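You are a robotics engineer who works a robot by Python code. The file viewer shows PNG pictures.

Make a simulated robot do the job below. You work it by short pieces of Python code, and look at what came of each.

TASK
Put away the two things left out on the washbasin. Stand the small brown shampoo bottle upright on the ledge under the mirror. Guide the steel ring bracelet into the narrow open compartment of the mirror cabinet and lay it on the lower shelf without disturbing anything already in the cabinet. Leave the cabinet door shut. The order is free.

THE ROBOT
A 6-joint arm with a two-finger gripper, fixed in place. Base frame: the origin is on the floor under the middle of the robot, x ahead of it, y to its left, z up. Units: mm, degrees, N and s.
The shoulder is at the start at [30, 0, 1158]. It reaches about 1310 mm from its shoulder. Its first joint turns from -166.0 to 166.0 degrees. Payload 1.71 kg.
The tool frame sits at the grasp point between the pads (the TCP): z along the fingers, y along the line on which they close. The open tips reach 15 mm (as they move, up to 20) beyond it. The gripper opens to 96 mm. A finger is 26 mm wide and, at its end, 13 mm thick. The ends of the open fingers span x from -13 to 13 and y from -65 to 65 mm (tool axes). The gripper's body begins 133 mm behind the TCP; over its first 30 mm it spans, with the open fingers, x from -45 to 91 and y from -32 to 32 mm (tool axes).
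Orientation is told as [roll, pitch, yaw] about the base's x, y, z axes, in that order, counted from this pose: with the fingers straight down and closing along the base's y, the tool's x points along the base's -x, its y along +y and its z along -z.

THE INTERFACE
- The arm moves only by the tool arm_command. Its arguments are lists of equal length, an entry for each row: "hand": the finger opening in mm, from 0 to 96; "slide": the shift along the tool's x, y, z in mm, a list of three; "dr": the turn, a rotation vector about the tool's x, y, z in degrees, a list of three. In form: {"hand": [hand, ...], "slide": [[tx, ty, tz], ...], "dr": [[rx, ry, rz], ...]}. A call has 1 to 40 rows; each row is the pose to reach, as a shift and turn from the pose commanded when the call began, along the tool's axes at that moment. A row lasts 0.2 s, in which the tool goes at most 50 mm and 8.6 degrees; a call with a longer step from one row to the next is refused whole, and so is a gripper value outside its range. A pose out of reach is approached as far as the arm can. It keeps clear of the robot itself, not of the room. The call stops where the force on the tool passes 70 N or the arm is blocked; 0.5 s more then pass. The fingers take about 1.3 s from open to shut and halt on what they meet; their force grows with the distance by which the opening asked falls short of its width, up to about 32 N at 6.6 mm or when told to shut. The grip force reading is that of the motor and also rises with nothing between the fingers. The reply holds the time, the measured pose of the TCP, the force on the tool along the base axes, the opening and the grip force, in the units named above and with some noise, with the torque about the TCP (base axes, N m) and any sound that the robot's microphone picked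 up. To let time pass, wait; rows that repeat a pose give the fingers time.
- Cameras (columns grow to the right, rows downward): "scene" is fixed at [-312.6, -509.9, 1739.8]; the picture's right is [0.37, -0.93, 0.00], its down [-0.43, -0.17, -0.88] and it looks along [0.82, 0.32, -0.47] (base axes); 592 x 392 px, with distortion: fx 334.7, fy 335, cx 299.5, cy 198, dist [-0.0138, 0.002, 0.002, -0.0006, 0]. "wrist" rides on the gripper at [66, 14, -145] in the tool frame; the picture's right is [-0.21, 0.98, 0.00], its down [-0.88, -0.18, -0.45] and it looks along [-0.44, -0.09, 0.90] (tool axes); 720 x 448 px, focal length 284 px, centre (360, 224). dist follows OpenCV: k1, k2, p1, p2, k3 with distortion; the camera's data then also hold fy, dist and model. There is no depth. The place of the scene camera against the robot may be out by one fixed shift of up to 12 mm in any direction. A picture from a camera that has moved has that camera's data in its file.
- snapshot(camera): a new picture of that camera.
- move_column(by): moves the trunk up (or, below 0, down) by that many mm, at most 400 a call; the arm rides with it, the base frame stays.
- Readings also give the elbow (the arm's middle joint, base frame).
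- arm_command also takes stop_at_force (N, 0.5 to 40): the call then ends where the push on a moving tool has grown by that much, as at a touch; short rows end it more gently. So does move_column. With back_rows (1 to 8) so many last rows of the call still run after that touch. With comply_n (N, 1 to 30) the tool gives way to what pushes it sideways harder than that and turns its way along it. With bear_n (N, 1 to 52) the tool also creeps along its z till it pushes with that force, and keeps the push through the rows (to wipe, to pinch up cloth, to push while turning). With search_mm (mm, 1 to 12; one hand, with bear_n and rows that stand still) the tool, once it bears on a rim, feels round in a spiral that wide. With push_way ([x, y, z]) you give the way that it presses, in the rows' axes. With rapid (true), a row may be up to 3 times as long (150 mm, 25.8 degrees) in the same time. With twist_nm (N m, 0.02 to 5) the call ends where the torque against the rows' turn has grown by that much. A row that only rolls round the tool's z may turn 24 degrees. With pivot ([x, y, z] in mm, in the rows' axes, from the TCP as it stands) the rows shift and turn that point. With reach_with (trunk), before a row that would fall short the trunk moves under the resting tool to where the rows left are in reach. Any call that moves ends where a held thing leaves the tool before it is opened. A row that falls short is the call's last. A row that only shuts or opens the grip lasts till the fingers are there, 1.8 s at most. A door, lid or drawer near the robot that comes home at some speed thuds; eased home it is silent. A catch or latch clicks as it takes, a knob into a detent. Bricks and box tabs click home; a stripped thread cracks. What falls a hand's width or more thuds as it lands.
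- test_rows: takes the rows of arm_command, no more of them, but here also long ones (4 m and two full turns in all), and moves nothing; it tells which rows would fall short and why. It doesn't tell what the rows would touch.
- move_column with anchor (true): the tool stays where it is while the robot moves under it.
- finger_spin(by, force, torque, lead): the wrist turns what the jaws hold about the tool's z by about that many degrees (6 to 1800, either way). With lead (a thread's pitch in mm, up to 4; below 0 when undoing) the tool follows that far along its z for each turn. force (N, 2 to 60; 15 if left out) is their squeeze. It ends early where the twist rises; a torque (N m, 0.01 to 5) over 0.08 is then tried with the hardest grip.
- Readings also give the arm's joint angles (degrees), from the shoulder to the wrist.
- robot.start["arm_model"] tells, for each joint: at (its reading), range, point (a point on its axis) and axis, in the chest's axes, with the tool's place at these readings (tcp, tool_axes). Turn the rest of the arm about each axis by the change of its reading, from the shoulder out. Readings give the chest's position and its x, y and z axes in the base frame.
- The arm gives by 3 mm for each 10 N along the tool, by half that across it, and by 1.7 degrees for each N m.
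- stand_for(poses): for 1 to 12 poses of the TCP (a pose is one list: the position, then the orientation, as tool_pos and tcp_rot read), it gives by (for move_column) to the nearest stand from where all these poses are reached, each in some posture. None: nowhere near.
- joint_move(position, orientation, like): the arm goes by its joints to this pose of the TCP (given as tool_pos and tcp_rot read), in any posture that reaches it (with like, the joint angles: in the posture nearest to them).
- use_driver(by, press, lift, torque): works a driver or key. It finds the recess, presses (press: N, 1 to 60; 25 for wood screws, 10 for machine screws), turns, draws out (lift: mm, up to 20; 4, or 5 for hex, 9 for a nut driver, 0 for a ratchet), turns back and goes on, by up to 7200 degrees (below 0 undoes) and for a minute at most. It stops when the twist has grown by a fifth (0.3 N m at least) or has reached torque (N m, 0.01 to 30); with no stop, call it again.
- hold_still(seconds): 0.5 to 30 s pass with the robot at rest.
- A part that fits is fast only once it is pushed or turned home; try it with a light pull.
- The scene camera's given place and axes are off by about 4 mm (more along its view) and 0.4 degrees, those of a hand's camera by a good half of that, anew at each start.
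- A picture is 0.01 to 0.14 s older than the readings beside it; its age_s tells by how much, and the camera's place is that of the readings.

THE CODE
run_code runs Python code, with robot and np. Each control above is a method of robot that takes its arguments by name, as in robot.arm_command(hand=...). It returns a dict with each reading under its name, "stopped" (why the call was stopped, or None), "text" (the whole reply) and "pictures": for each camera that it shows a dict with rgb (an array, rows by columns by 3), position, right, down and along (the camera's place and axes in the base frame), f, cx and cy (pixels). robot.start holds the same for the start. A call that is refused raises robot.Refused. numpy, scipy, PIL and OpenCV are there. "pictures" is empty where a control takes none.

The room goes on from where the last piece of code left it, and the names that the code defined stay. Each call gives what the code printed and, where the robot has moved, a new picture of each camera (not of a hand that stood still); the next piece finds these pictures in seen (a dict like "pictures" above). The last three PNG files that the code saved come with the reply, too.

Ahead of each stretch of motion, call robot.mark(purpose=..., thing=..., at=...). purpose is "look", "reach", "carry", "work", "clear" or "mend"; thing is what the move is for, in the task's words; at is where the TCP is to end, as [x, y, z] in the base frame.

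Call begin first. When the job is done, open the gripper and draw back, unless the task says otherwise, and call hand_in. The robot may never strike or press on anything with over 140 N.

Request:
begin()

```text
The code runs in /workdir/runs/start0.
t: 0.0
tool_pos: [436.7, -318.5, 1577.2]
tcp_rot: [-0.1, 0.1, 0.0]
ft_force: [-0.4, -0.3, 0.5]
moment: [-0.01, -0.01, -0.01]
gripper_width: 96.1
gripper_force: 0.1
joint angles: [40.0, -3.4, 0.0, 67.0, 0.5, 89.3, -39.9]
elbow: [8.6, 19.1, 1656.9]
trunk travel left (down, up): [-325.0, 65.0]
chest position: [18.3, -0.3, 1157.8]
chest axes: [[0.9999, -0.0001, -0.0156], [0.0001, 1.0, 0.0], [0.0156, 0.0, 0.9999]]
at 0 s; pictures: scene, wrist
```

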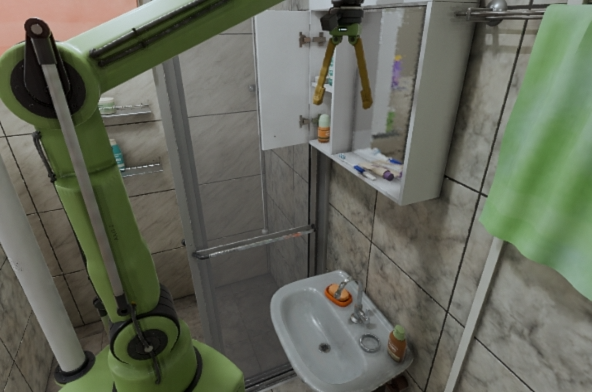

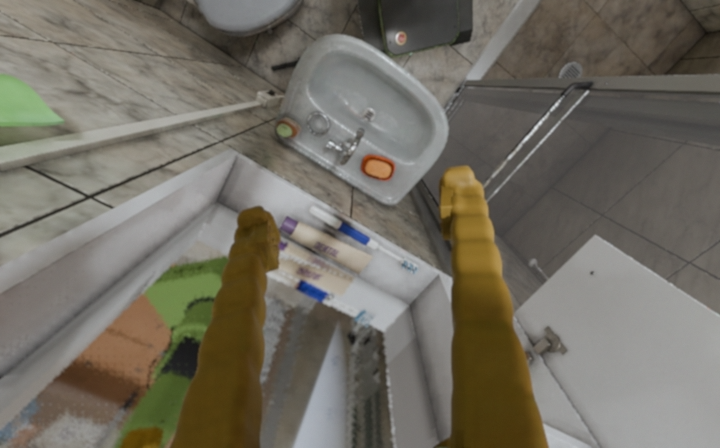

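```python
from PIL import Image
import cv2
print({k:v for k,v in robot.start.items() if k not in('pictures','text')})
for n,p in robot.start['pictures'].items():
    print(n,{k:v for k,v in p.items() if k!='rgb'})
S0=robot.start['pictures']['scene'];W0=robot.start['pictures']['wrist']
def crop(p,box,s,name):
    im=Image.fromarray(p['rgb'].astype(np.uint8)).crop(box)
    im=im.resize((im.width*s,im.height*s),Image.BICUBIC); im.save(name)
crop(S0,(240,0,480,220),5,'a.png')
crop(S0,(260,255,440,392),6,'b.png')
crop(W0,(240,20,480,240),5,'c.png')
```

```text
{'stopped': None, 't': 0.0, 'tool_pos': [436.7, -318.5, 1577.2], 'tcp_rot': [-0.1, 0.1, 0.0], 'ft_force': [-0.4, -0.3, 0.5], 'moment': [-0.01, -0.01, -0.01], 'gripper_width': 96.1, 'gripper_force': 0.1, 'joint angles': [40.0, -3.4, 0.0, 67.0, 0.5, 89.3, -39.9], 'elbow': [8.6, 19.1, 1656.9], 'trunk travel left (down, up)': [-325.0, 65.0], 'chest position': [18.3, -0.3, 1157.8], 'chest axes': [[0.9999, -0.0001, -0.0156], [0.0001, 1.0, 0.0], [0.0156, 0.0, 0.9999]], 'arm_model': {'at': [39.96, -3.44, 0.0, 66.98, 0.47, 89.31, -39.95], 'range': [[-164.0, 164.0], [-52.0, 84.0], [0.0, 0.0], [28.0, 167.0], [-164.0, 164.0], [-115.0, 115.0], [-172.0, 172.0]], 'point': [[14.7, 0.0, -177.4], [12.0, 0.0, 0.6], [2.7, 5.8, 150.0], [-18.8, 19.2, 498.5], [303.5, -253.1, 683.7], [380.1, -317.3, 684.9], [382.1, -317.4, 619.9]], 'axis': [[0.0156, 0.0, -0.9999], [0.0, 0.0, 0.0], [0.0, 0.0, 0.0], [0.0, 0.0, 0.0], [0.7665, -0.6422, 0.0119], [0.642, 0.7665, 0.0182], [0.0301, -0.0014, -0.9996]], 'slides': [False, False, False, False, False, False, False], 'tcp': [387.7, -317.7, 433.0], 'tool_axes': [[-0.9996, 0.0002, -0.0301], [0.0002, 1.0, -0.0014], [0.0301, -0.0014, -0.9996]]}}
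scene {'position': array([-312.6, -509.9, 1739.8]), 'right': array([ 0.3668, -0.9303,  0.    ]), 'down': array([-0.4335, -0.171 , -0.8848]), 'along': array([ 0.8231,  0.3246, -0.466 ]), 'f': 334.7, 'cx': 299.5, 'cy': 198.0, 'fy': 335.0, 'dist': array([-0.0138,  0.002 ,  0.002 , -0.0006,  0.    ]), 'model': 'radial', 'age_s': 0.09}
wrist {'position': array([ 370.9, -302.9, 1722.5]), 'right': array([ 2.054e-01,  9.787e-01, -9.000e-04]), 'down': array([ 0.877 , -0.1837,  0.4439]), 'along': array([ 0.4343, -0.092 , -0.896 ]), 'f': 284.5, 'cx': 360.0, 'cy': 224.0, 'age_s': 0.028}
at 0 s; pictures: a.png, b.png, c.png
```

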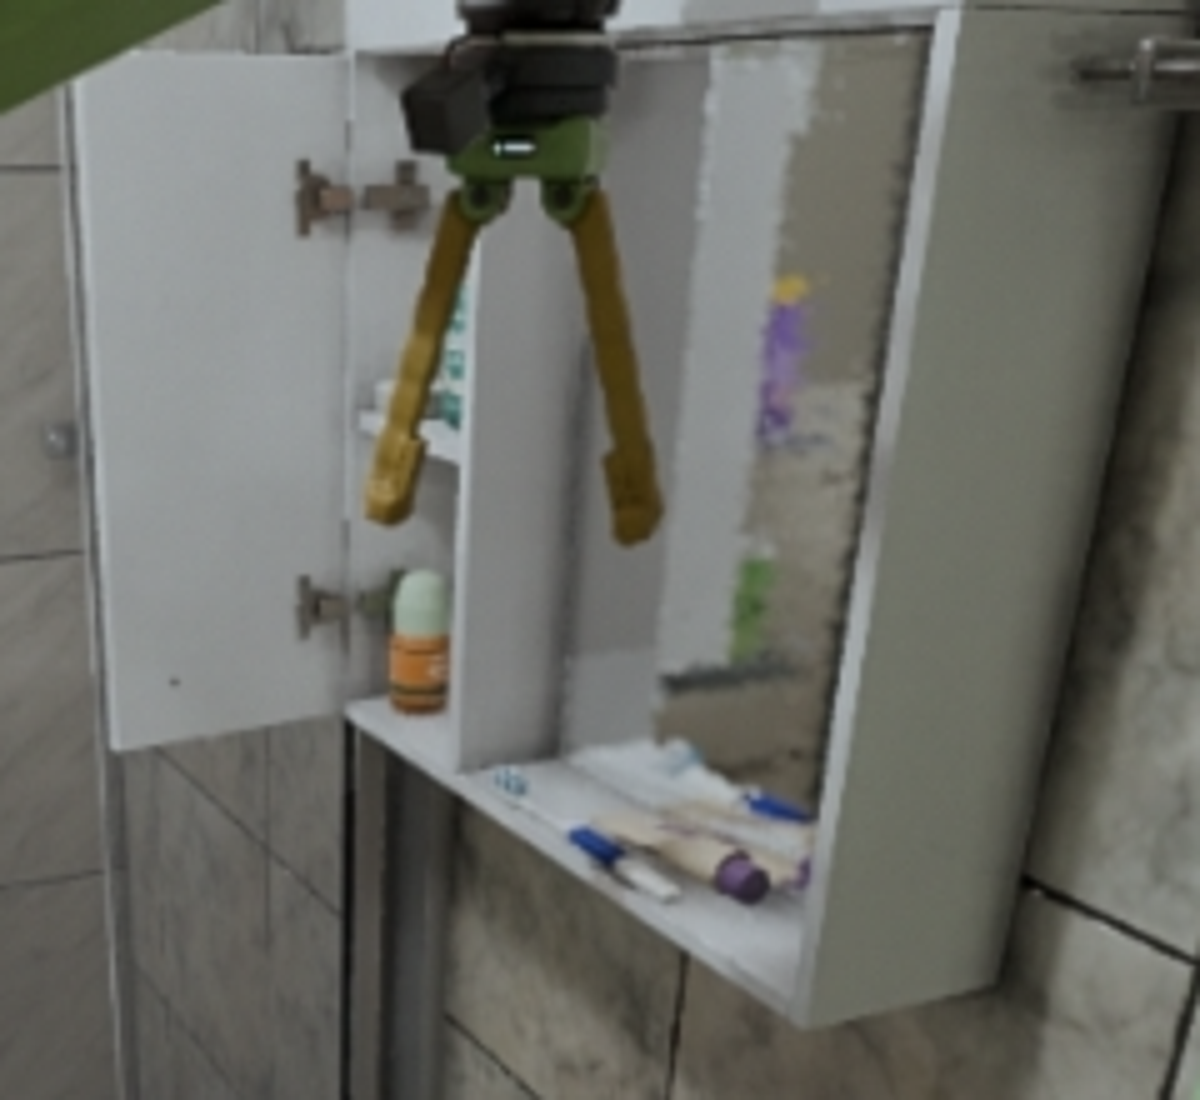

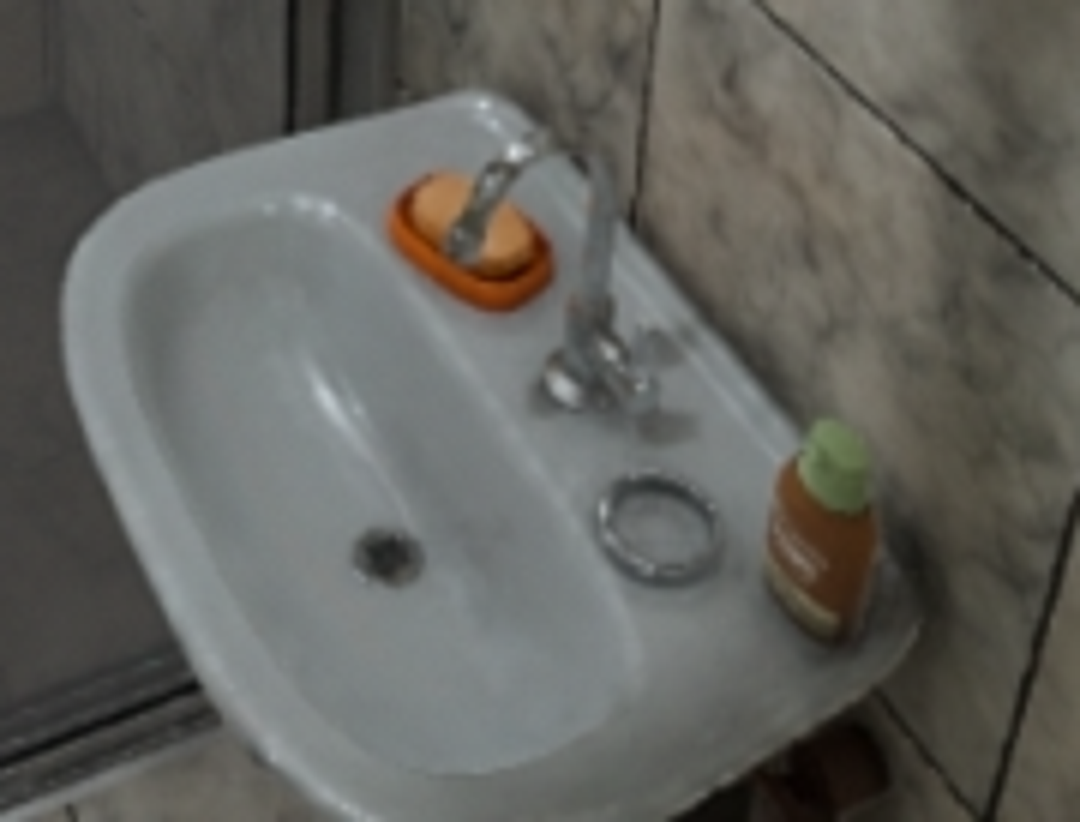

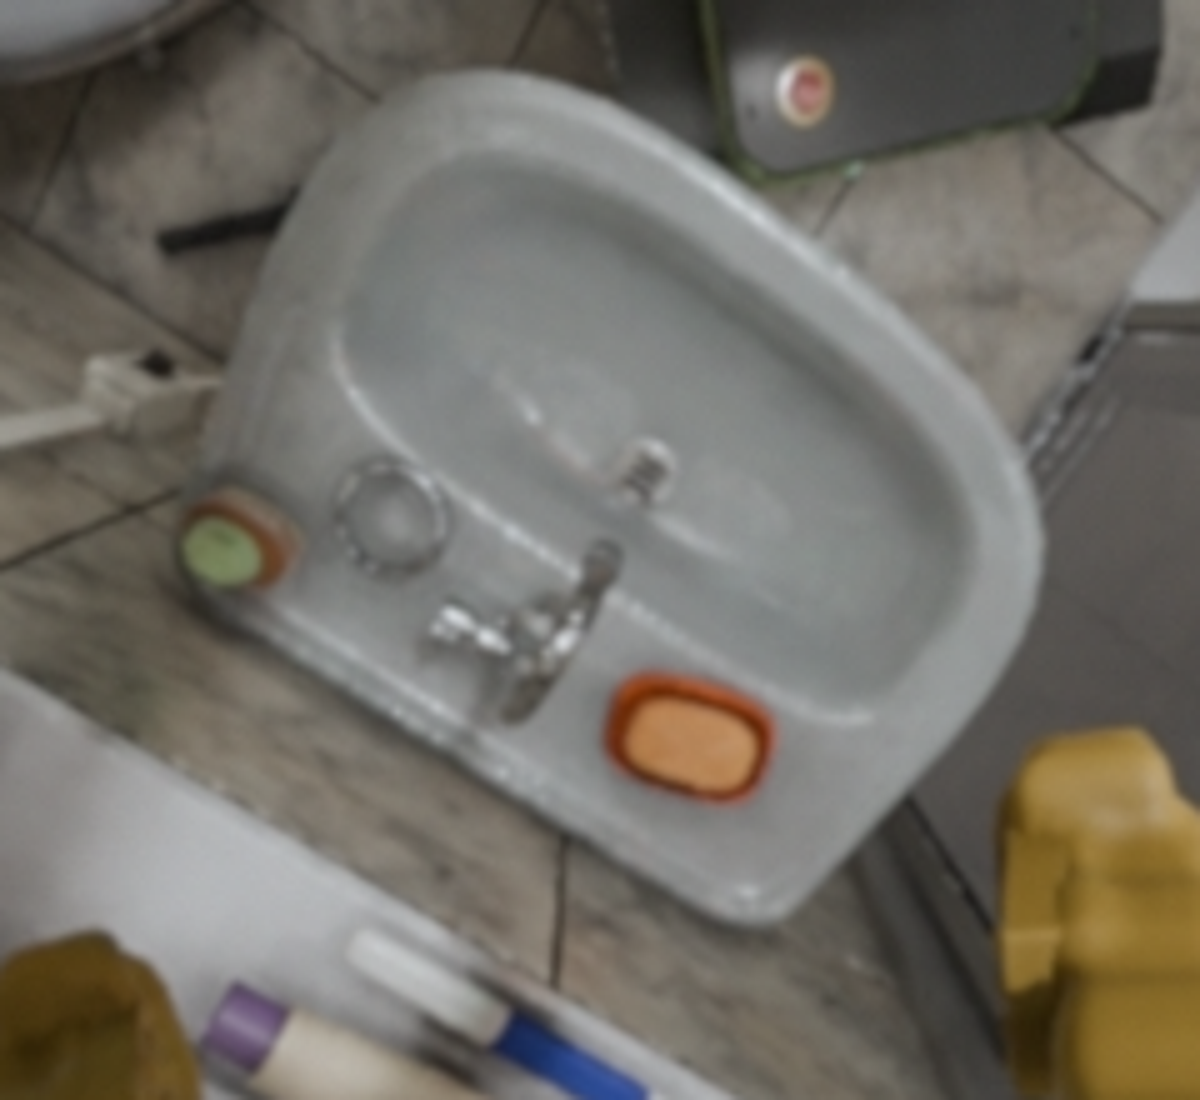

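```python
from scipy.spatial.transform import Rotation as Rot
def ray(p,uv):
    u,v=uv
    if 'dist' in p and p['dist'] is not None:
        K=np.array([[p['f'],0,p['cx']],[0,p.get('fy',p['f']),p['cy']],[0,0,1.]])
        x,y=cv2.undistortPoints(np.array([[[u,v]]],float),K,np.array(p['dist'],float))[0,0]
    else:
        x,y=(u-p['cx'])/p['f'],(v-p['cy'])/p['f']
    d=x*np.array(p['right'])+y*np.array(p['down'])+np.array(p['along'])
    return np.array(p['position'],float),d/np.linalg.norm(d)
def proj(p,X):
    X=np.atleast_2d(np.array(X,float))-np.array(p['position'])
    x=X@np.array(p['right']);y=X@np.array(p['down']);z=X@np.array(p['along'])
    x=x/z;y=y/z
    if 'dist' in p and p['dist'] is not None:
        k1,k2,p1,p2,k3=p['dist'];r2=x*x+y*y;f=1+k1*r2+k2*r2*r2+k3*r2**3
        x,y=x*f+2*p1*x*y+p2*(r2+2*x*x),y*f+p1*(r2+2*y*y)+2*p2*x*y
    return np.c_[p['f']*x+p['cx'],p.get('fy',p['f'])*y+p['cy']]
def tri(*obs):
    A=np.zeros((3,3));b=np.zeros(3);rs=[]
    for p,uv in obs:
        o,d=ray(p,uv);M=np.eye(3)-np.outer(d,d);A+=M;b+=M@o;rs.append((o,M))
    X=np.linalg.solve(A,b)
    return X.round(1),[round(float(np.linalg.norm(M@(X-o))),1) for o,M in rs]
def onz(p,uv,z):
    o,d=ray(p,uv);return o+d*(z-o[2])/d[2]
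def onplane(p,uv,P,n):
    o,d=ray(p,uv);return o+d*((np.array(P)-o)@n)/(d@n)
from PIL import ImageDraw
def gcrop(p,box,s,name,step=10,pts=None,gamma=1.0):
    a=p['rgb'].astype(np.float32)
    a=(255*(a/255)**gamma).astype(np.uint8)
    im=Image.fromarray(a).crop(box)
    im=im.resize((im.width*s,im.height*s),Image.BICUBIC);d=ImageDraw.Draw(im)
    for u in range((box[0]//step+1)*step,box[2],step):
        x=(u-box[0]+.5)*s;d.line([(x,0),(x,8)],fill='red');d.text((x+2,8),str(u),fill='yellow')
    for v in range((box[1]//step+1)*step,box[3],step):
        y=(v-box[1]+.5)*s;d.line([(0,y),(8,y)],fill='red');d.text((10,y-4),str(v),fill='yellow')
    if pts is not None:
        for q in proj(p,pts):
            x=(q[0]-box[0]+.5)*s;y=(q[1]-box[1]+.5)*s
            d.ellipse([x-2,y-2,x+2,y+2],fill='red')
    im.save(name)
gcrop(W0,(180,130,480,360),4,'a.png')
gcrop(W0,(420,200,720,448),4,'b.png')
gcrop(S0,(0,0,592,392),2,'c.png',step=50,gamma=0.7)
```

```text
at 0 s; pictures: a.png, b.png, c.png
```

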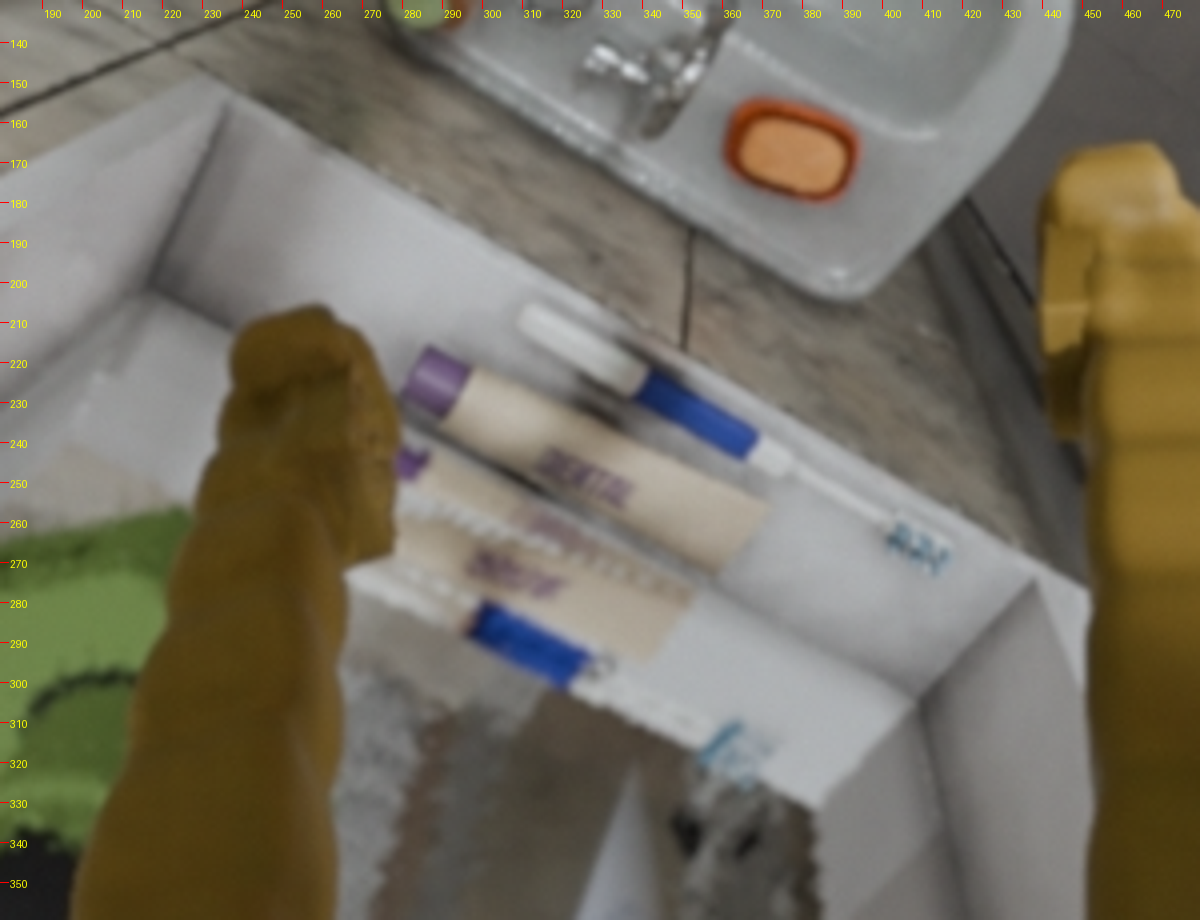

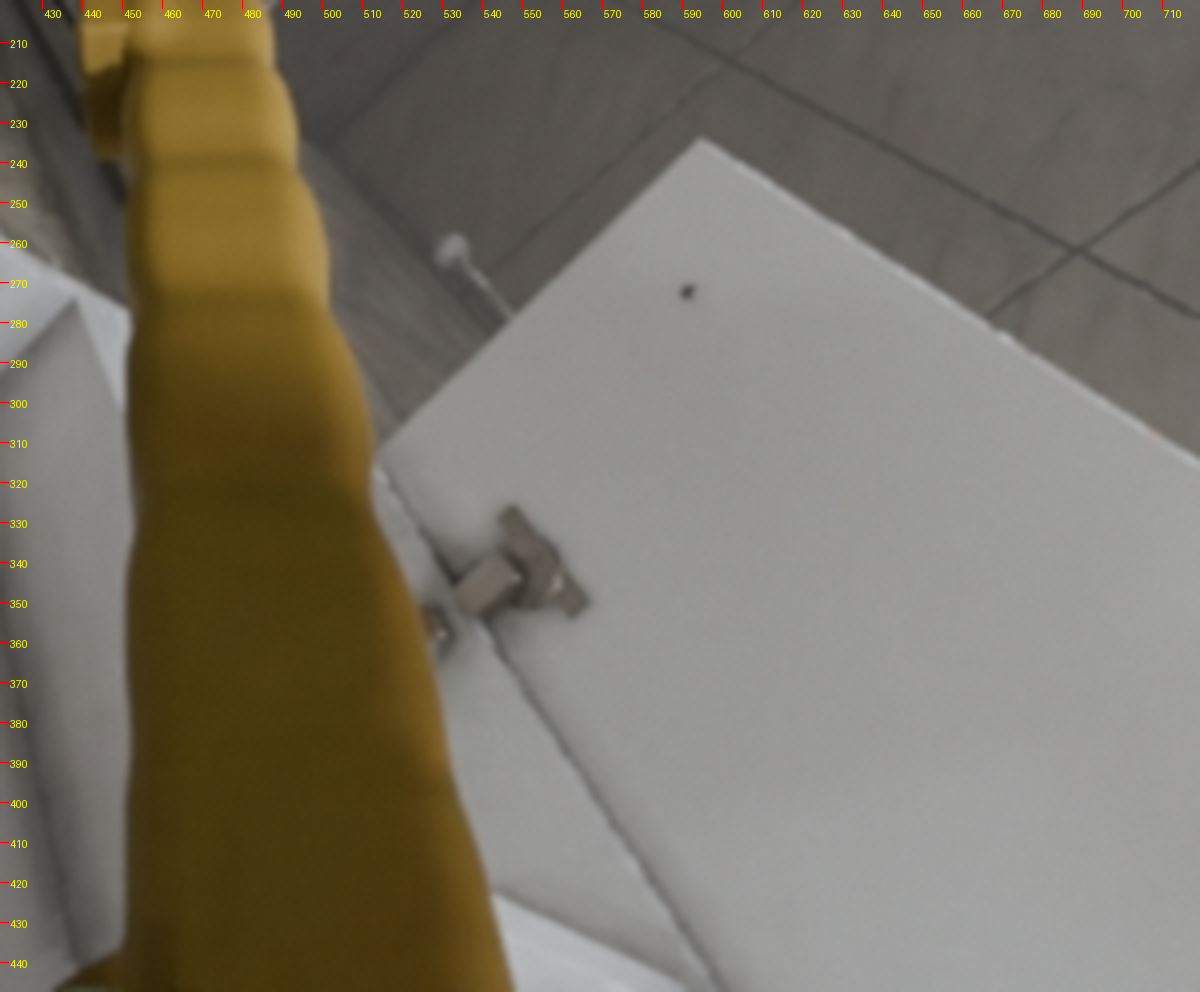

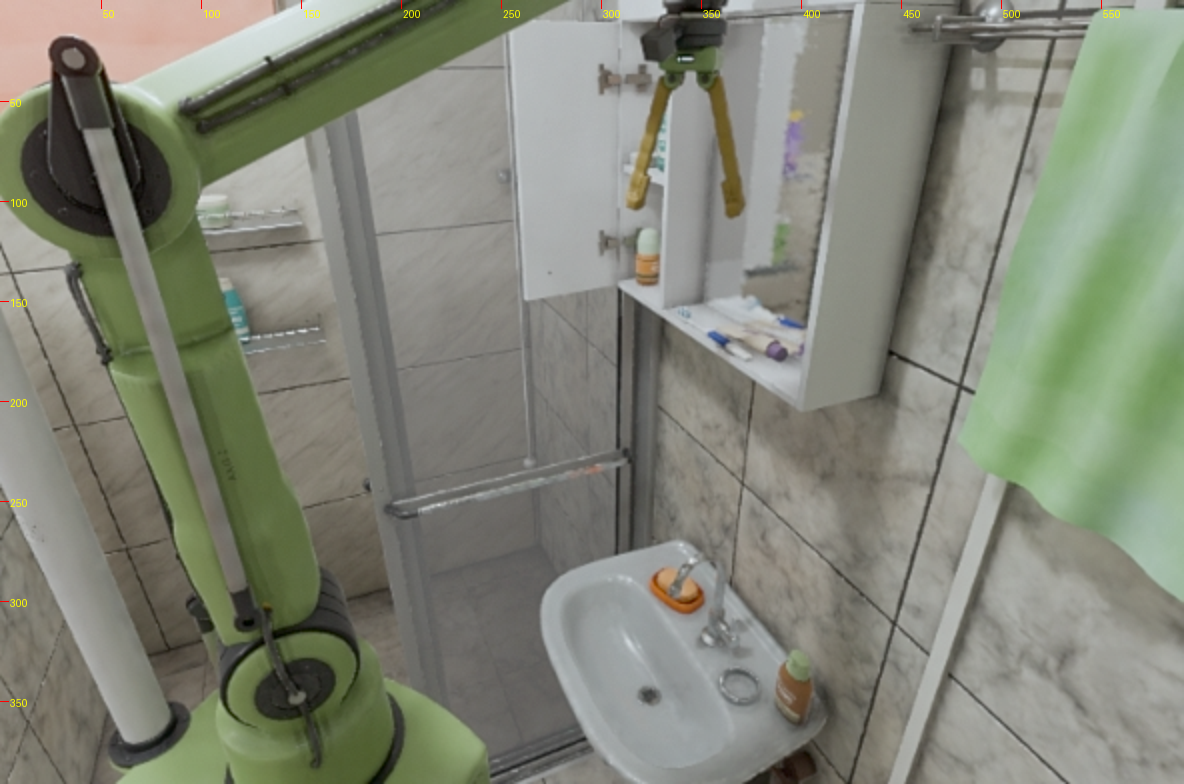

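```python
def px(box,s,x,y): return (box[0]+x/s-.5,box[1]+y/s-.5)
sa=lambda x,y:(S0,px((240,0),5,x,y))
sb=lambda x,y:(S0,px((260,255),6,x,y))
wc=lambda x,y:(W0,px((240,20),5,x,y))
wa=lambda x,y:(W0,px((180,130),4,x,y))
wb=lambda x,y:(W0,px((420,200),4,x,y))
for n,a,b in [('ring',sb(658,528),wc(392,516)),('cap top',sb(838,447),wc(222,552)),('soap',sb(473,220),wc(692,745)),('drain',sb(388,557),wc(643,472)),
 ('spout',sb(463,243),wc(603,555)),
 ('door corner',sa(115,750),wb(700,138)),('door screw',sa(174,682),wb(687,292)),('door hinge corner',sa(345,712),wb(375,458)),
 ('divider foot',sa(462,770),wa(1035,580)),('divider back',sa(560,757),wa(915,703)),('ledge right',sa(800,1003),wa(232,100)),
 ('brush head',sa(511,781),wa(918,547)),('brush end',sa(675,893),wa(523,315)),('tube cap',sa(745,880),wa(418,370)),('blue mid',sa(597,845),wa(697,413)),
 ('hinge low',sa(303,635),wb(508,512)),('hinge up',sa(303,580),wb(582,610))]:
    print(n,*tri(a,b))
```

```text
ring [ 448.5 -448.4  833.7] [1.0, 1.0]
cap top [ 439.1 -526.7  937.7] [3.2, 3.2]
soap [ 615.5 -298.7  852.8] [0.6, 0.6]
drain [ 465.6 -296.7  720.4] [0.4, 0.4]
spout [ 476.9 -325.9  967.6] [0.4, 0.4]
door corner [ 631.3   -8.3 1361.3] [3.5, 3.5]
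door screw [ 664.2  -37.2 1402.3] [2.9, 2.9]
door hinge corner [ 761.9 -122.1 1362.9] [1.5, 1.5]
divider foot [ 644.9 -241.4 1375.9] [0.2, 0.2]
divider back [ 696.1 -292.3 1374.3] [0.9, 0.9]
ledge right [ 418.4 -471.8 1367.6] [3.1, 3.1]
brush head [ 614.3 -281.7 1385. ] [1.2, 1.2]
brush end [ 502.4 -398.7 1377.6] [1.0, 1.0]
tube cap [ 509.6 -433.6 1388.2] [0.2, 0.2]
blue mid [ 548.1 -348.6 1379.7] [0.7, 0.7]
hinge low [ 731.8 -103.4 1423.8] [3.1, 3.1]
hinge up [ 740.6  -99.4 1459. ] [2.6, 2.6]
at 0 s; pictures: none, as the robot has not moved
```

```python
O=np.array([418.4,-471.8,0]);ang=np.radians(45.5)
A=np.array([np.cos(ang),np.sin(ang),0]);B=np.array([np.sin(ang),-np.cos(ang),0]);Z=np.array([0,0,1.])
def cab(X):X=np.array(X,float)-O;return np.array([X@A,X@B,X@Z]).round(1)
def bas(a,b,z):return O+a*A+b*B+z*Z
for n,a,b in [('ring',sb(658,528),wc(392,516)),('cap top',sb(838,447),wc(222,552)),('soap',sb(473,220),wc(692,745)),('spout',sb(463,243),wc(603,555)),
 ('tap knob',sb(640,395),wc(447,625)),
 ('door corner',sa(115,750),wb(700,138)),('door screw',sa(174,682),wb(687,292)),('door hinge corner',sa(345,712),wb(375,458)),
 ('divider foot',sa(462,770),wa(1035,580)),('divider back',sa(560,757),wa(915,703)),('ledge right',sa(800,1003),wa(232,100)),
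 ('brush head',sa(511,781),wa(918,547)),('brush end',sa(675,893),wa(523,315)),('tube cap',sa(745,880),wa(418,370))]:
    print(n,cab(tri(a,b)[0]))
print('ledge back right',cab(onz(*wa(150,287),1373)),cab(onz(*wa(232,100),1373)))
print('cab bottom right front/back',cab(onz(*sa(805,1028),1360)),cab(onz(*sa(1000,985),1360)))
print('deo base front',cab(onz(*sa(418,714),1373)))
for q in [(360,415),(458,445),(360,430),(458,462),(355,52),(940,28),(470,240)]:
    print(q,cab(onplane(*sa(*q),bas(0,3,0),B)))
for q in [(598,520),(720,535),(655,472),(662,586)]: print('ring',cab(onz(*sb(*q),834)))
for q in [(333,510),(452,520),(392,457),(392,577)]: print('ring',cab(onz(*wc(*q),834)))
gcrop(S0,(295,0,365,165),7,'a.png',gamma=0.8)
gcrop(S0,(350,315,420,372),14,'b.png',gamma=0.8)
gcrop(W0,(265,100,345,160),14,'c.png',gamma=0.8)
```

```text
ring [ 37.8   5.1 833.7]
cap top [-24.6  53.2 937.7]
soap [261.6  19.3 852.8]
spout [145.1 -60.5 967.6]
tap knob [ 97.9  34.4 859.4]
door corner [ 479.8 -173.  1361.3]
door screw [ 482.3 -129.3 1402.3]
door hinge corner [ 4.9020e+02 -1.0000e-01  1.3629e+03]
divider foot [3.2310e+02 1.0000e-01 1.3759e+03]
divider back [ 322.7   72.3 1374.3]
ledge right [   0.     0.  1367.6]
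brush head [ 272.9    6.5 1385. ]
brush end [ 111.     8.7 1377.6]
tube cap [  91.2   38.3 1388.2]
ledge back right [   3.4   67.4 1373. ] [   3.    -5.3 1373. ]
cab bottom right front/back [-9.30e+00  4.00e-01  1.36e+03] [ -13.1  117.2 1360. ]
deo base front [ 439.6   29.8 1373. ]
(360, 415) [ 483.1    3.  1566.2]
(458, 445) [ 351.1    3.  1567.8]
(360, 430) [ 482.8    3.  1556.8]
(458, 462) [ 350.3    3.  1558.2]
(355, 52) [ 497.5    3.  1774.5]
(940, 28) [   4.5    3.  1769.5]
(470, 240) [ 347.1    3.  1678.6]
ring [ 54.6 -20.6 834. ]
ring [ 20.1  33.4 834. ]
ring [ 68.3  25.1 834. ]
ring [  6.7 -12.6 834. ]
ring [  7.2  20.  834. ]
ring [ 69.3 -13.1 834. ]
ring [ 22.5 -24.5 834. ]
ring [ 55.2  34.8 834. ]
at 0 s; pictures: a.png, b.png, c.png
```

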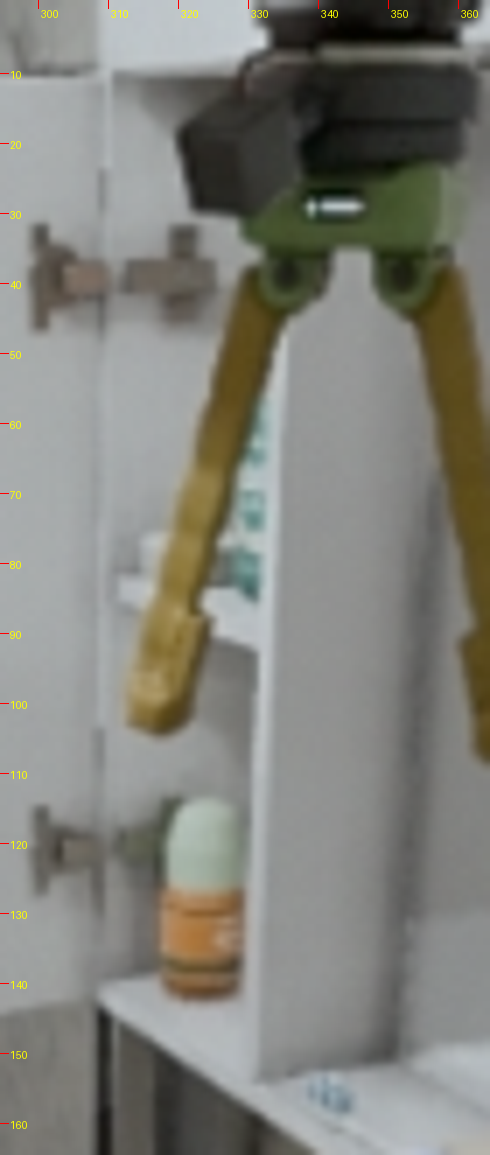

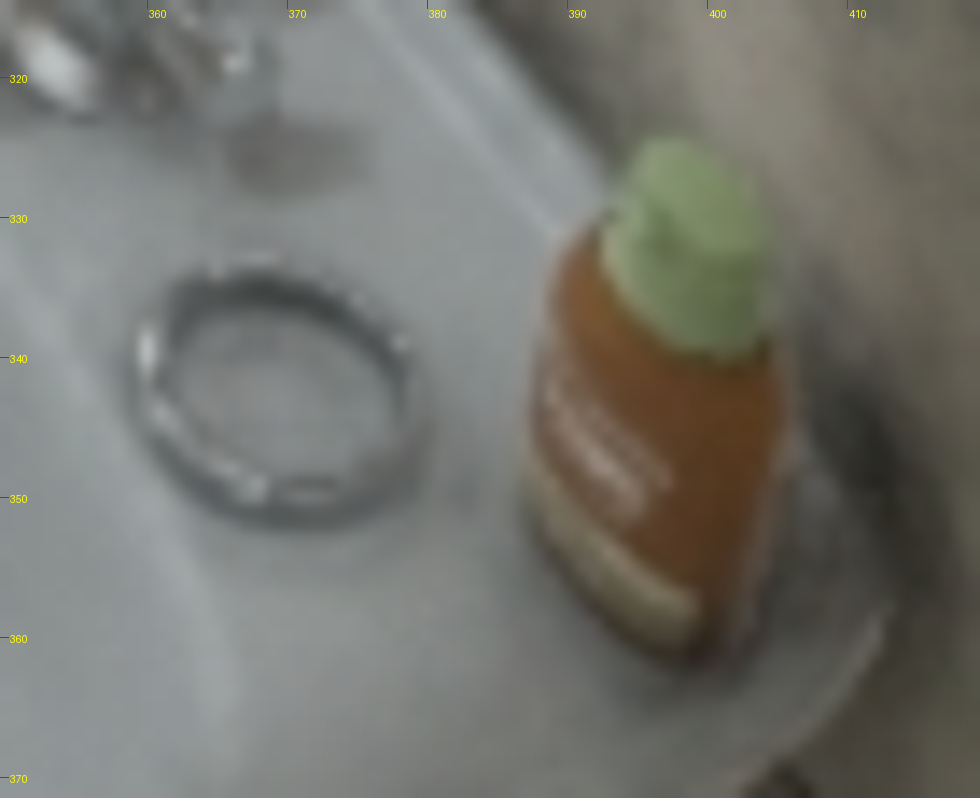

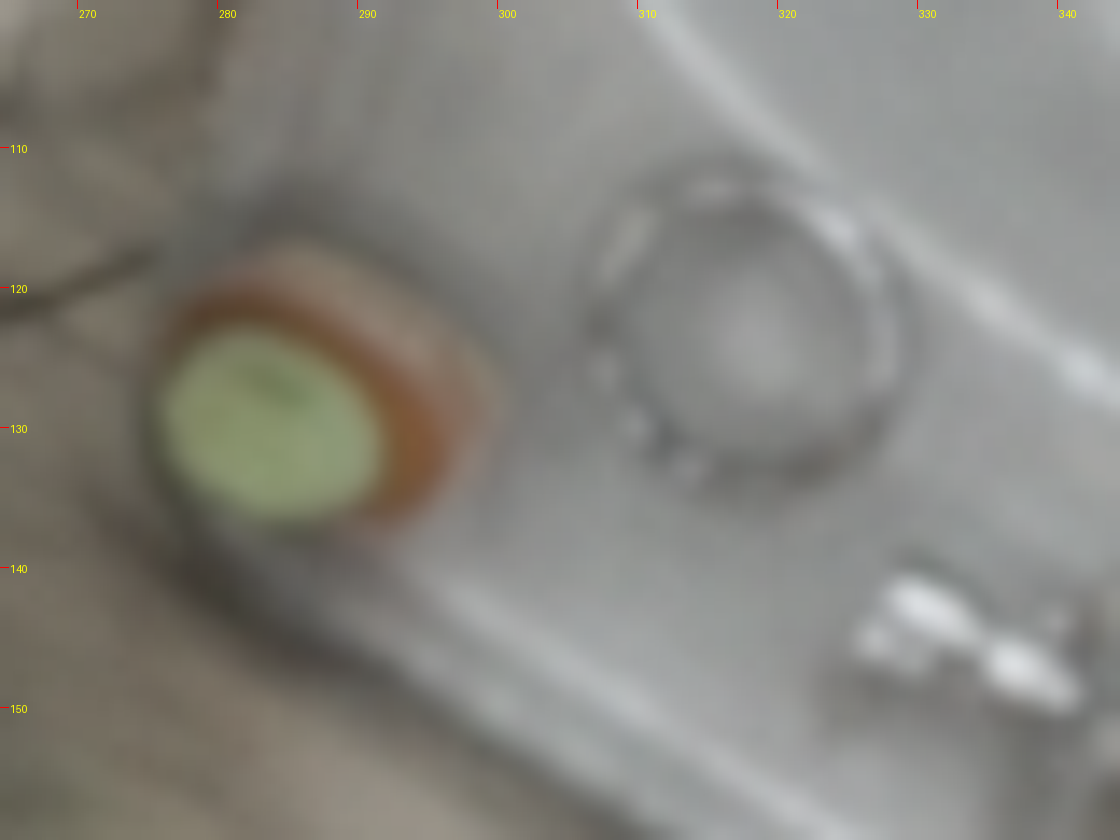

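```python
R0=np.diag([-1.,1,-1])
def rpy2R(r): return Rot.from_euler('xyz',r,degrees=True).as_matrix()@R0
def R2rpy(R): return Rot.from_matrix(R@R0).as_euler('xyz',degrees=True)
def Rt(th,yaw=0,roll=0):
    # th: pitch below horizontal; yaw: about z from 'into the wall' (positive = to the left); roll about tool z
    t=np.radians(th);z=np.cos(t)*B-np.sin(t)*Z;y=A;x=np.cross(y,z)
    return Rot.from_euler('z',yaw,degrees=True).as_matrix()@np.c_[x,y,z]@Rot.from_euler('z',roll,degrees=True).as_matrix()
st={'p':np.array(robot.start['tool_pos']),'R':rpy2R(robot.start['tcp_rot']),'h':96.,'last':robot.start}
from scipy.spatial.transform import Slerp
from scipy.interpolate import PchipInterpolator
def plan(wps,v=40,w=7,start=None,ease=True):
    # wps: list of (pos,R,hand); smooth path, returns absolute poses
    s0=start or (st['p'],st['R'],st['h'])
    P=[np.array(s0[0],float)]+[np.array(x[0],float) for x in wps];Rs=[s0[1]]+[x[1] for x in wps];H=[s0[2]]+[x[2] for x in wps]
    T=[0]
    for i in range(1,len(P)):
        T.append(T[-1]+max(np.linalg.norm(P[i]-P[i-1])/v,np.degrees(Rot.from_matrix(Rs[i-1].T@Rs[i]).magnitude())/w,abs(H[i]-H[i-1])/14,1e-3))
    T=np.array(T);Pc=np.array([[ (p-O)@A,(p-O)@B,p[2]] for p in P])
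    f=PchipInterpolator(T,Pc);sl=Slerp(T,Rot.from_matrix(np.array(Rs)))
    n=int(np.ceil(T[-1]))+(2 if ease else 0)
    while True:
        sp=np.ones(n)
        if ease and n>=4: sp[0]=.4;sp[1]=.8;sp[-1]=.3;sp[-2]=.7
        ts=np.minimum(np.cumsum(sp)/sp.sum()*T[-1],T[-1])
        out=[(bas(*f(t)),sl(t).as_matrix(),float(np.interp(t,T,H))) for t in ts]
        q=[s0]+out
        if all(np.linalg.norm(q[i+1][0]-q[i][0])<48 and np.degrees(Rot.from_matrix(q[i][1].T@q[i+1][1]).magnitude())<8.3 for i in range(n)): return out
        n+=1
def rows(poses):
    return dict(hand=[round(float(h),2) for _,_,h in poses],slide=[(st['R'].T@(p-st['p'])).round(2).tolist() for p,_,_ in poses],
      dr=[Rot.from_matrix(st['R'].T@R).as_rotvec(degrees=True).round(3).tolist() for _,R,_ in poses])
def show(r):
    R=rpy2R(r['tcp_rot']);z=R[:,2];F=np.array(r['ft_force'])
    print('t',r['t'],'stopped',r['stopped'],'cab',cab(r['tool_pos']),'th %.1f yaw %.1f ytilt %.1f'%(np.degrees(np.arcsin(-z[2])),np.degrees(np.arctan2(-R[:,1]@B,R[:,1]@A)),np.degrees(np.arcsin(R[2,1]))),
      'F(a,b,z)',np.round([F@A,F@B,F[2]],1),'M',r['moment'],'w',r['gripper_width'],'gf',r['gripper_force'],'q',r['joint angles'])
    for l in r['text'].split('\n'):
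        if 'sound' in l.lower() or 'short' in l.lower(): print('  ',l)
def sync(r):
    st['p']=np.array(r['tool_pos']);st['R']=rpy2R(r['tcp_rot'])
def run(poses,**kw):
    r=robot.arm_command(**rows(poses),**kw);st['last']=r;st['h']=poses[-1][2]
    if r['stopped'] or np.linalg.norm(np.array(r['tool_pos'])-poses[-1][0])>4: sync(r)
    else: st['p'],st['R']=poses[-1][0].copy(),poses[-1][1].copy()
    show(r);return r
def test(poses):
    if len(poses)>40: poses=poses[::-1][::int(np.ceil(len(poses)/40))][::-1]
    r=robot.test_rows(**rows(poses));print(len(poses),r['text'])
print(st['p']+st['R']@np.array([66,14,-145]),W0['position'],cab(st['p']))
for q in [(765,510),(718,572),(950,555),(925,520),(890,540),(935,575),(400,390),(430,345),(915,703),(1035,580),(690,597),(648,662)]: print(q,cab(onz(*wa(*q),1378)))
p1=plan([(bas(90,-110,1400),Rt(60),80),(bas(10,-80,1150),Rt(50),70),(bas(-25,-20,1000),Rt(45),70),(bas(-25,53,927),Rt(45),70)])
test(p1)
print(robot.stand_for(poses=[list(bas(-25,53,927))+list(R2rpy(Rt(45))),list(bas(268,44,1475))+list(R2rpy(Rt(45)))])['text'])
```

```text
[ 370.9531301  -304.24694871 1722.29031542] [ 370.9 -302.9 1722.5] [ 122.2  -94.4 1577.2]
(765, 510) [ 220.4   27.8 1378. ]
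(718, 572) [ 220.8   59.7 1378. ]
(950, 555) [ 288.2    7.5 1378. ]
(925, 520) [2.713e+02 2.000e-01 1.378e+03]
(890, 540) [ 265.8   14.  1378. ]
(935, 575) [ 289.    17.5 1378. ]
(400, 390) [  89.4   54.5 1378. ]
(430, 345) [  90.5   33.8 1378. ]
(915, 703) [ 319.9   70.8 1378. ]
(1035, 580) [ 3.216e+02 -7.000e-01  1.378e+03]
(690, 597) [ 218.2   74.9 1378. ]
(648, 662) [ 220.9  109.9 1378. ]
23 would fall short: row 3, 4, 5, 6, 7, 8, 9, 10, 11, 12, 13, 14, 15, 16, 17, 18, 19, 20, 21, 22, 23 (row 3: the arm would meet the robot's body; short by 5.0 mm and 2.0 degrees; the last pose is in reach with the trunk moved by -50.0 mm; with reach_with the robot looks for a place from which the rows are in reach)
by: -100.0
at 0 s; pictures: scene, wrist
```

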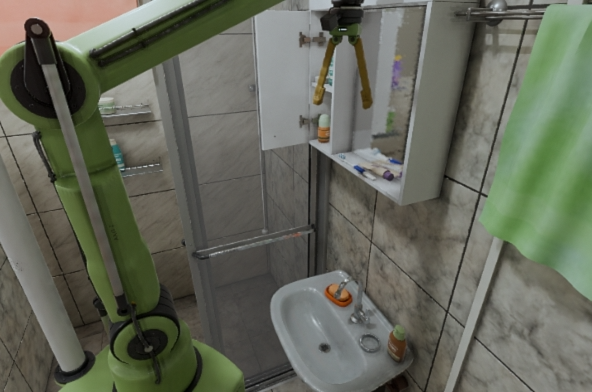

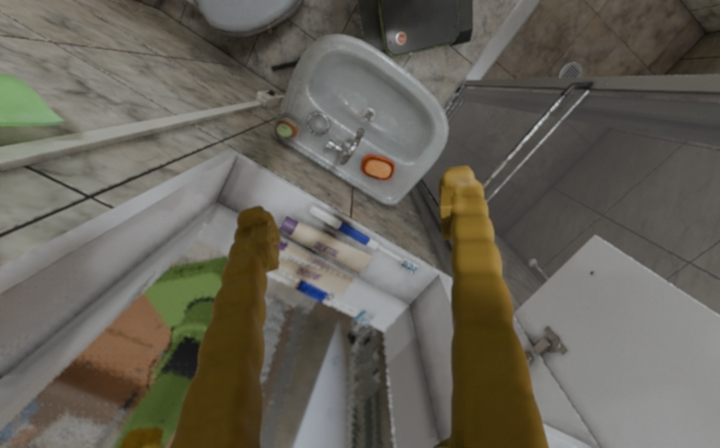

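```python
am=robot.start['arm_model'];CP=np.array(robot.start['chest position']);CA=np.array(robot.start['chest axes']).T
pts=np.array(am['point']);axs=np.array(am['axis']);q0=np.array(am['at'])
axs[1]=axs[5];axs[3]=axs[5]
def fk(q,dz=0,full=False):
    T=np.eye(4);J=[]
    for i in range(7):
        J.append(T[:3,:3]@pts[i]+T[:3,3])
        if i==2: continue
        ax=axs[i]/np.linalg.norm(axs[i]);R=Rot.from_rotvec(ax*np.radians(q[i]-q0[i])).as_matrix()
        M=np.eye(4);M[:3,:3]=R;M[:3,3]=pts[i]-R@pts[i];T=T@M
    p=T[:3,:3]@np.array(am['tcp'])+T[:3,3];R=T[:3,:3]@np.array(am['tool_axes']).T
    p=CP+CA@p+Z*dz;R=CA@R
    return (p,R,[CP+CA@j+Z*dz for j in J]) if full else (p,R)
print(fk(q0,full=True))
from scipy.optimize import least_squares
def ik(p,R,qs,dz=0):
    idx=[0,1,3,4,5,6]
    def f(x):
        q=np.zeros(7);q[idx]=x;pp,RR=fk(q,dz)
        return np.r_[pp-p,Rot.from_matrix(RR@R.T).as_rotvec()*250,(x-np.array(qs)[idx])*0.003]
    s=least_squares(f,np.array(qs)[idx]);q=np.zeros(7);q[idx]=s.x;return q
def iks(poses,qs=None,dz=0,pr=True):
    q=np.array(qs if qs is not None else st['last']['joint angles']);out=[]
    for i,(p,R,h) in enumerate(poses):
        q=ik(p,R,q,dz);out.append(q)
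        if pr: print(i+1,cab(p),q[[0,1,3,4,5,6]].round(0))
    return out
_=iks(p1)
import time
t=time.time()
for n,(a,b,z) in dict(bottle=(-25,53,927),ring=(38,5,836),ledgeR=(42,35,1475),ledgeL=(268,44,1475),comp=(380,45,1380),compout=(380,-60,1420),ledgeout=(268,-60,1490)).items():
    for th in (30,45,60,75):
        r=robot.stand_for(poses=[list(bas(a,b,z))+list(R2rpy(Rt(th)))]);print(n,th,r['text'].split('\n')[0],ik(bas(a,b,z),Rt(th),q0)[[0,1,3,4,5,6]].round(0))
print(time.time()-t)
```

```text
(array([ 412.68426, -318.03877, 1584.70858]), array([[-9.9996958e-01,  2.7814000e-04,  1.4503090e-02],
       [ 2.9996000e-04,  9.9999998e-01, -1.4030100e-03],
       [-1.4503230e-02, -1.4029800e-03, -9.9996960e-01]]), [array([ 3.0231090e+01, -3.0147000e-01,  9.8018842e+02]), array([ 3.03081600e+01, -3.01200000e-01,  1.15821274e+03]), array([  23.34031,    5.49973, 1307.74288]), array([   7.2804 ,   18.90188, 1656.54343]), array([ 332.41006, -253.43035, 1836.69703]), array([ 409.0147 , -317.63801, 1836.70195]), array([ 410.00049, -317.73821, 1771.67725])])
1 [ 122.   -96.5 1570.9] [ 38.  -2.  68.   0.  87. -36.]
2 [ 121.1 -100.1 1557.1] [ 39.  -5.  71.   1.  82. -32.]
3 [ 118.6 -103.7 1537.8] [ 39.  -8.  76.   2.  76. -27.]
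4 [ 115.  -106.3 1516.4] [ 40. -11.  81.   2.  70. -22.]
5 [ 110.4 -108.  1493.2] [ 40. -14.  87.   2.  64. -17.]
6 [ 105.1 -109.2 1468.3] [ 41. -16.  92.   1.  57. -11.]
7 [  99.3 -109.7 1442. ] [ 41. -18.  97.   0.  51.  -5.]
8 [  93.2 -110.  1414.4] [ 41. -20. 102.  -2.  44.   2.]
9 [  86.5 -109.8 1385.3] [ 41. -22. 106.  -3.  38.   5.]
10 [  76.7 -108.  1351.9] [ 43. -22. 110.  -2.  33.   3.]
11 [  64.5 -104.8 1315. ] [ 45. -21. 114.   0.  27.  -0.]
12 [  50.8 -100.2 1275.8] [ 47. -20. 118.   4.  21.  -5.]
13 [  36.8  -94.6 1235.6] [ 49. -18. 121.  11.  14. -14.]
14 [  23.5  -88.3 1195.7] [ 51. -15. 124.  31.   8. -36.]
15 [  12.   -81.4 1157.3] [  53.  -12.  126.   97.    5. -104.]
16 [   1.6  -72.9 1120.4] [  55.   -7.  128.  141.   10. -149.]
17 [  -9.5  -60.7 1083. ] [  56.   -1.  128.  153.   17. -163.]
18 [ -19.   -45.2 1046.5] [  57.    5.  128.  159.   23. -170.]
19 [ -24.5  -27.4 1012.3] [  58.   11.  127.  162.   29. -174.]
20 [-25.   -6.5 981.4] [  57.   17.  124.  165.   33. -176.]
21 [-25.   21.1 953. ] [  56.   23.  121.  167.   36. -177.]
22 [-25.   43.1 934.6] [  56.   27.  118.  167.   37. -178.]
23 [-25.  53. 927.] [  56.   28.  117.  168.   37. -178.]
bottle 30 by: -100.0 [ 57.  33. 121. -11. -60.  -1.]
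bottle 45 by: -100.0 [ 56.  28. 117. -12. -37.   2.]
bottle 60 by: 0.0 [ 55.  27. 111. -18. -15.   9.]
bottle 75 by: 0.0 [ 54.  29. 103.  17.   7. -25.]
ring 30 by: -300.0 [ 49.  45. 123.  -4. -74.  -2.]
ring 45 by: -200.0 [ 49.  38. 121.  -3. -50.  -1.]
ring 60 by: -100.0 [ 48.  35. 116.  -3. -27.  -1.]
ring 75 by: 0.0 [ 48.  35. 109.  -4.  -6.   1.]
ledgeR 30 by: 0.0 [ 48. -15. 101.  21.   7. -22.]
ledgeR 45 by: 0.0 [ 47. -10.  92.   4.  27.  -6.]
ledgeR 60 by: 0.0 [47. -4. 83.  2. 45. -3.]
ledgeR 75 by: 0.0 [47.  3. 73.  1. 62. -2.]
ledgeL 30 by: 0.0 [ 20.  -8.  96. -70.  23.  82.]
ledgeL 45 by: 0.0 [ 21.  -4.  87. -32.  32.  44.]
ledgeL 60 by: 0.0 [ 23.   1.  78. -14.  47.  28.]
ledgeL 75 by: 0.0 [25.  8. 68. -5. 64. 21.]
comp 30 by: 0.0 [  9.   0.  98. -89.  31. 109.]
comp 45 by: 0.0 [ 11.   3.  90. -50.  31.  71.]
comp 60 by: 0.0 [ 14.   7.  81. -23.  41.  45.]
comp 75 by: 0.0 [16. 13. 72. -9. 56. 32.]
compout 30 by: 0.0 [  1. -10. 103. -78.  38. 101.]
compout 45 by: 0.0 [  4.  -8.  96. -48.  38.  72.]
compout 60 by: 0.0 [  8.  -3.  88. -24.  47.  50.]
compout 75 by: 0.0 [ 11.   3.  79. -10.  59.  37.]
ledgeout 30 by: 0.0 [ 13. -20. 103. -65.  30.  79.]
ledgeout 45 by: 0.0 [ 16. -15.  95. -34.  38.  49.]
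ledgeout 60 by: 0.0 [ 19. -10.  86. -16.  51.  33.]
ledgeout 75 by: 0.0 [22. -3. 77. -6. 65. 25.]
5.942029237747192
at 0 s; pictures: scene, wrist
```

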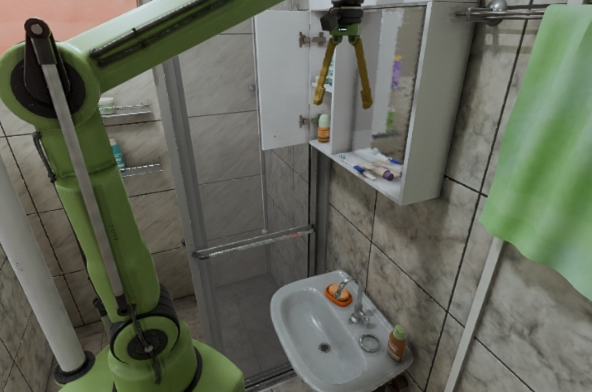

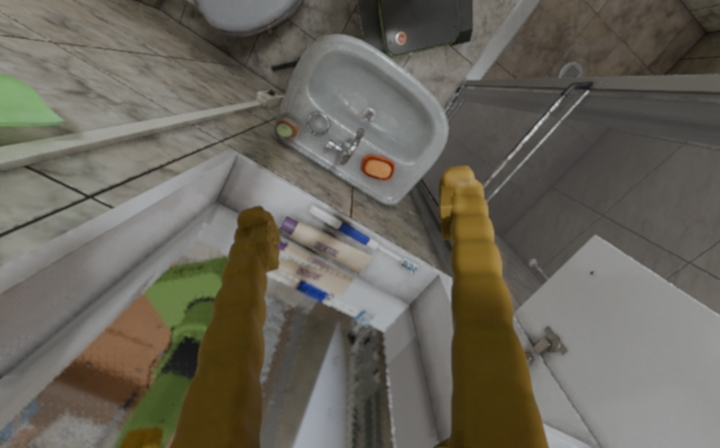

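```python
fk0=fk
TL=Rot.from_rotvec([0,0.0156,0]).as_matrix()
def fk(q,dz=0,full=False):
    p,R,J=fk0(q,dz,True)
    return (TL@p,TL@R,[TL@j for j in J]) if full else (TL@p,TL@R)
print(fk(q0))
def jpath(qa,qb,n): return [np.array(qa)+(np.array(qb)-np.array(qa))*(i+1)/n for i in range(n)]
def Q(*a): return np.array([a[0],a[1],0,a[2],a[3],a[4],a[5]],float)
import re
for j1 in (-10,0,10,20,30,40,50,60,70):
  for j3 in (80,110):
    qs=jpath(q0,Q(40,8,j3,0,70,0),3)+jpath(Q(40,8,j3,0,70,0),Q(j1,8,j3,0,70,0),7)+jpath(Q(j1,8,j3,0,70,0),Q(j1,-37,j3,0,70,0),30)
    r=robot.test_rows(**rows([(*fk(q),96) for q in qs]))
    m=re.search(r'\(row (\d+): ([^;]*)',r['text'])
    print(j1,j3,(qs[int(m.group(1))-1][[0,1,3]].round(1),m.group(2)) if m else r['text'][:80])
```

```text
(array([ 437.35449676, -318.03877   , 1578.07814323]), array([[-1.00007415e+00,  2.56220556e-04, -1.09756775e-03],
       [ 2.99960000e-04,  9.99999980e-01, -1.40301000e-03],
       [ 1.09742746e-03, -1.40714810e-03, -1.00007417e+00]]))
-10 80 (array([-10. , -32.5,  80. ]), "the arm would meet the robot's body")
-10 110 (array([ 40.,   8., 110.]), 'joint 5 at its end (1 is at the shoulder)')
0 80 (array([  0. , -32.5,  80. ]), "the arm would meet the robot's body")
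0 110 (array([ 40.,   8., 110.]), 'joint 5 at its end (1 is at the shoulder)')
10 80 (array([ 10., -31.,  80.]), "the arm would meet the robot's body")
10 110 (array([ 40.,   8., 110.]), 'joint 5 at its end (1 is at the shoulder)')
20 80 (array([ 20. , -26.5,  80. ]), "the arm would meet the robot's body")
20 110 (array([ 40.,   8., 110.]), 'joint 5 at its end (1 is at the shoulder)')
30 80 (array([ 30. , -23.5,  80. ]), "the arm would meet the robot's body")
30 110 (array([ 40.,   8., 110.]), 'joint 5 at its end (1 is at the shoulder)')
40 80 (array([ 40. , -11.5,  80. ]), "the arm would meet the robot's body")
40 110 (array([ 40.,   8., 110.]), 'joint 5 at its end (1 is at the shoulder)')
50 80 (array([ 50., -10.,  80.]), "the arm would meet the robot's body")
50 110 (array([ 40.,   8., 110.]), 'joint 5 at its end (1 is at the shoulder)')
60 80 (array([ 60. , -11.5,  80. ]), "the arm would meet the robot's body")
60 110 (array([ 40.,   8., 110.]), 'joint 5 at its end (1 is at the shoulder)')
70 80 (array([ 70. , -11.5,  80. ]), "the arm would meet the robot's body")
70 110 (array([ 40.,   8., 110.]), 'joint 5 at its end (1 is at the shoulder)')
at 0 s; pictures: scene, wrist
```

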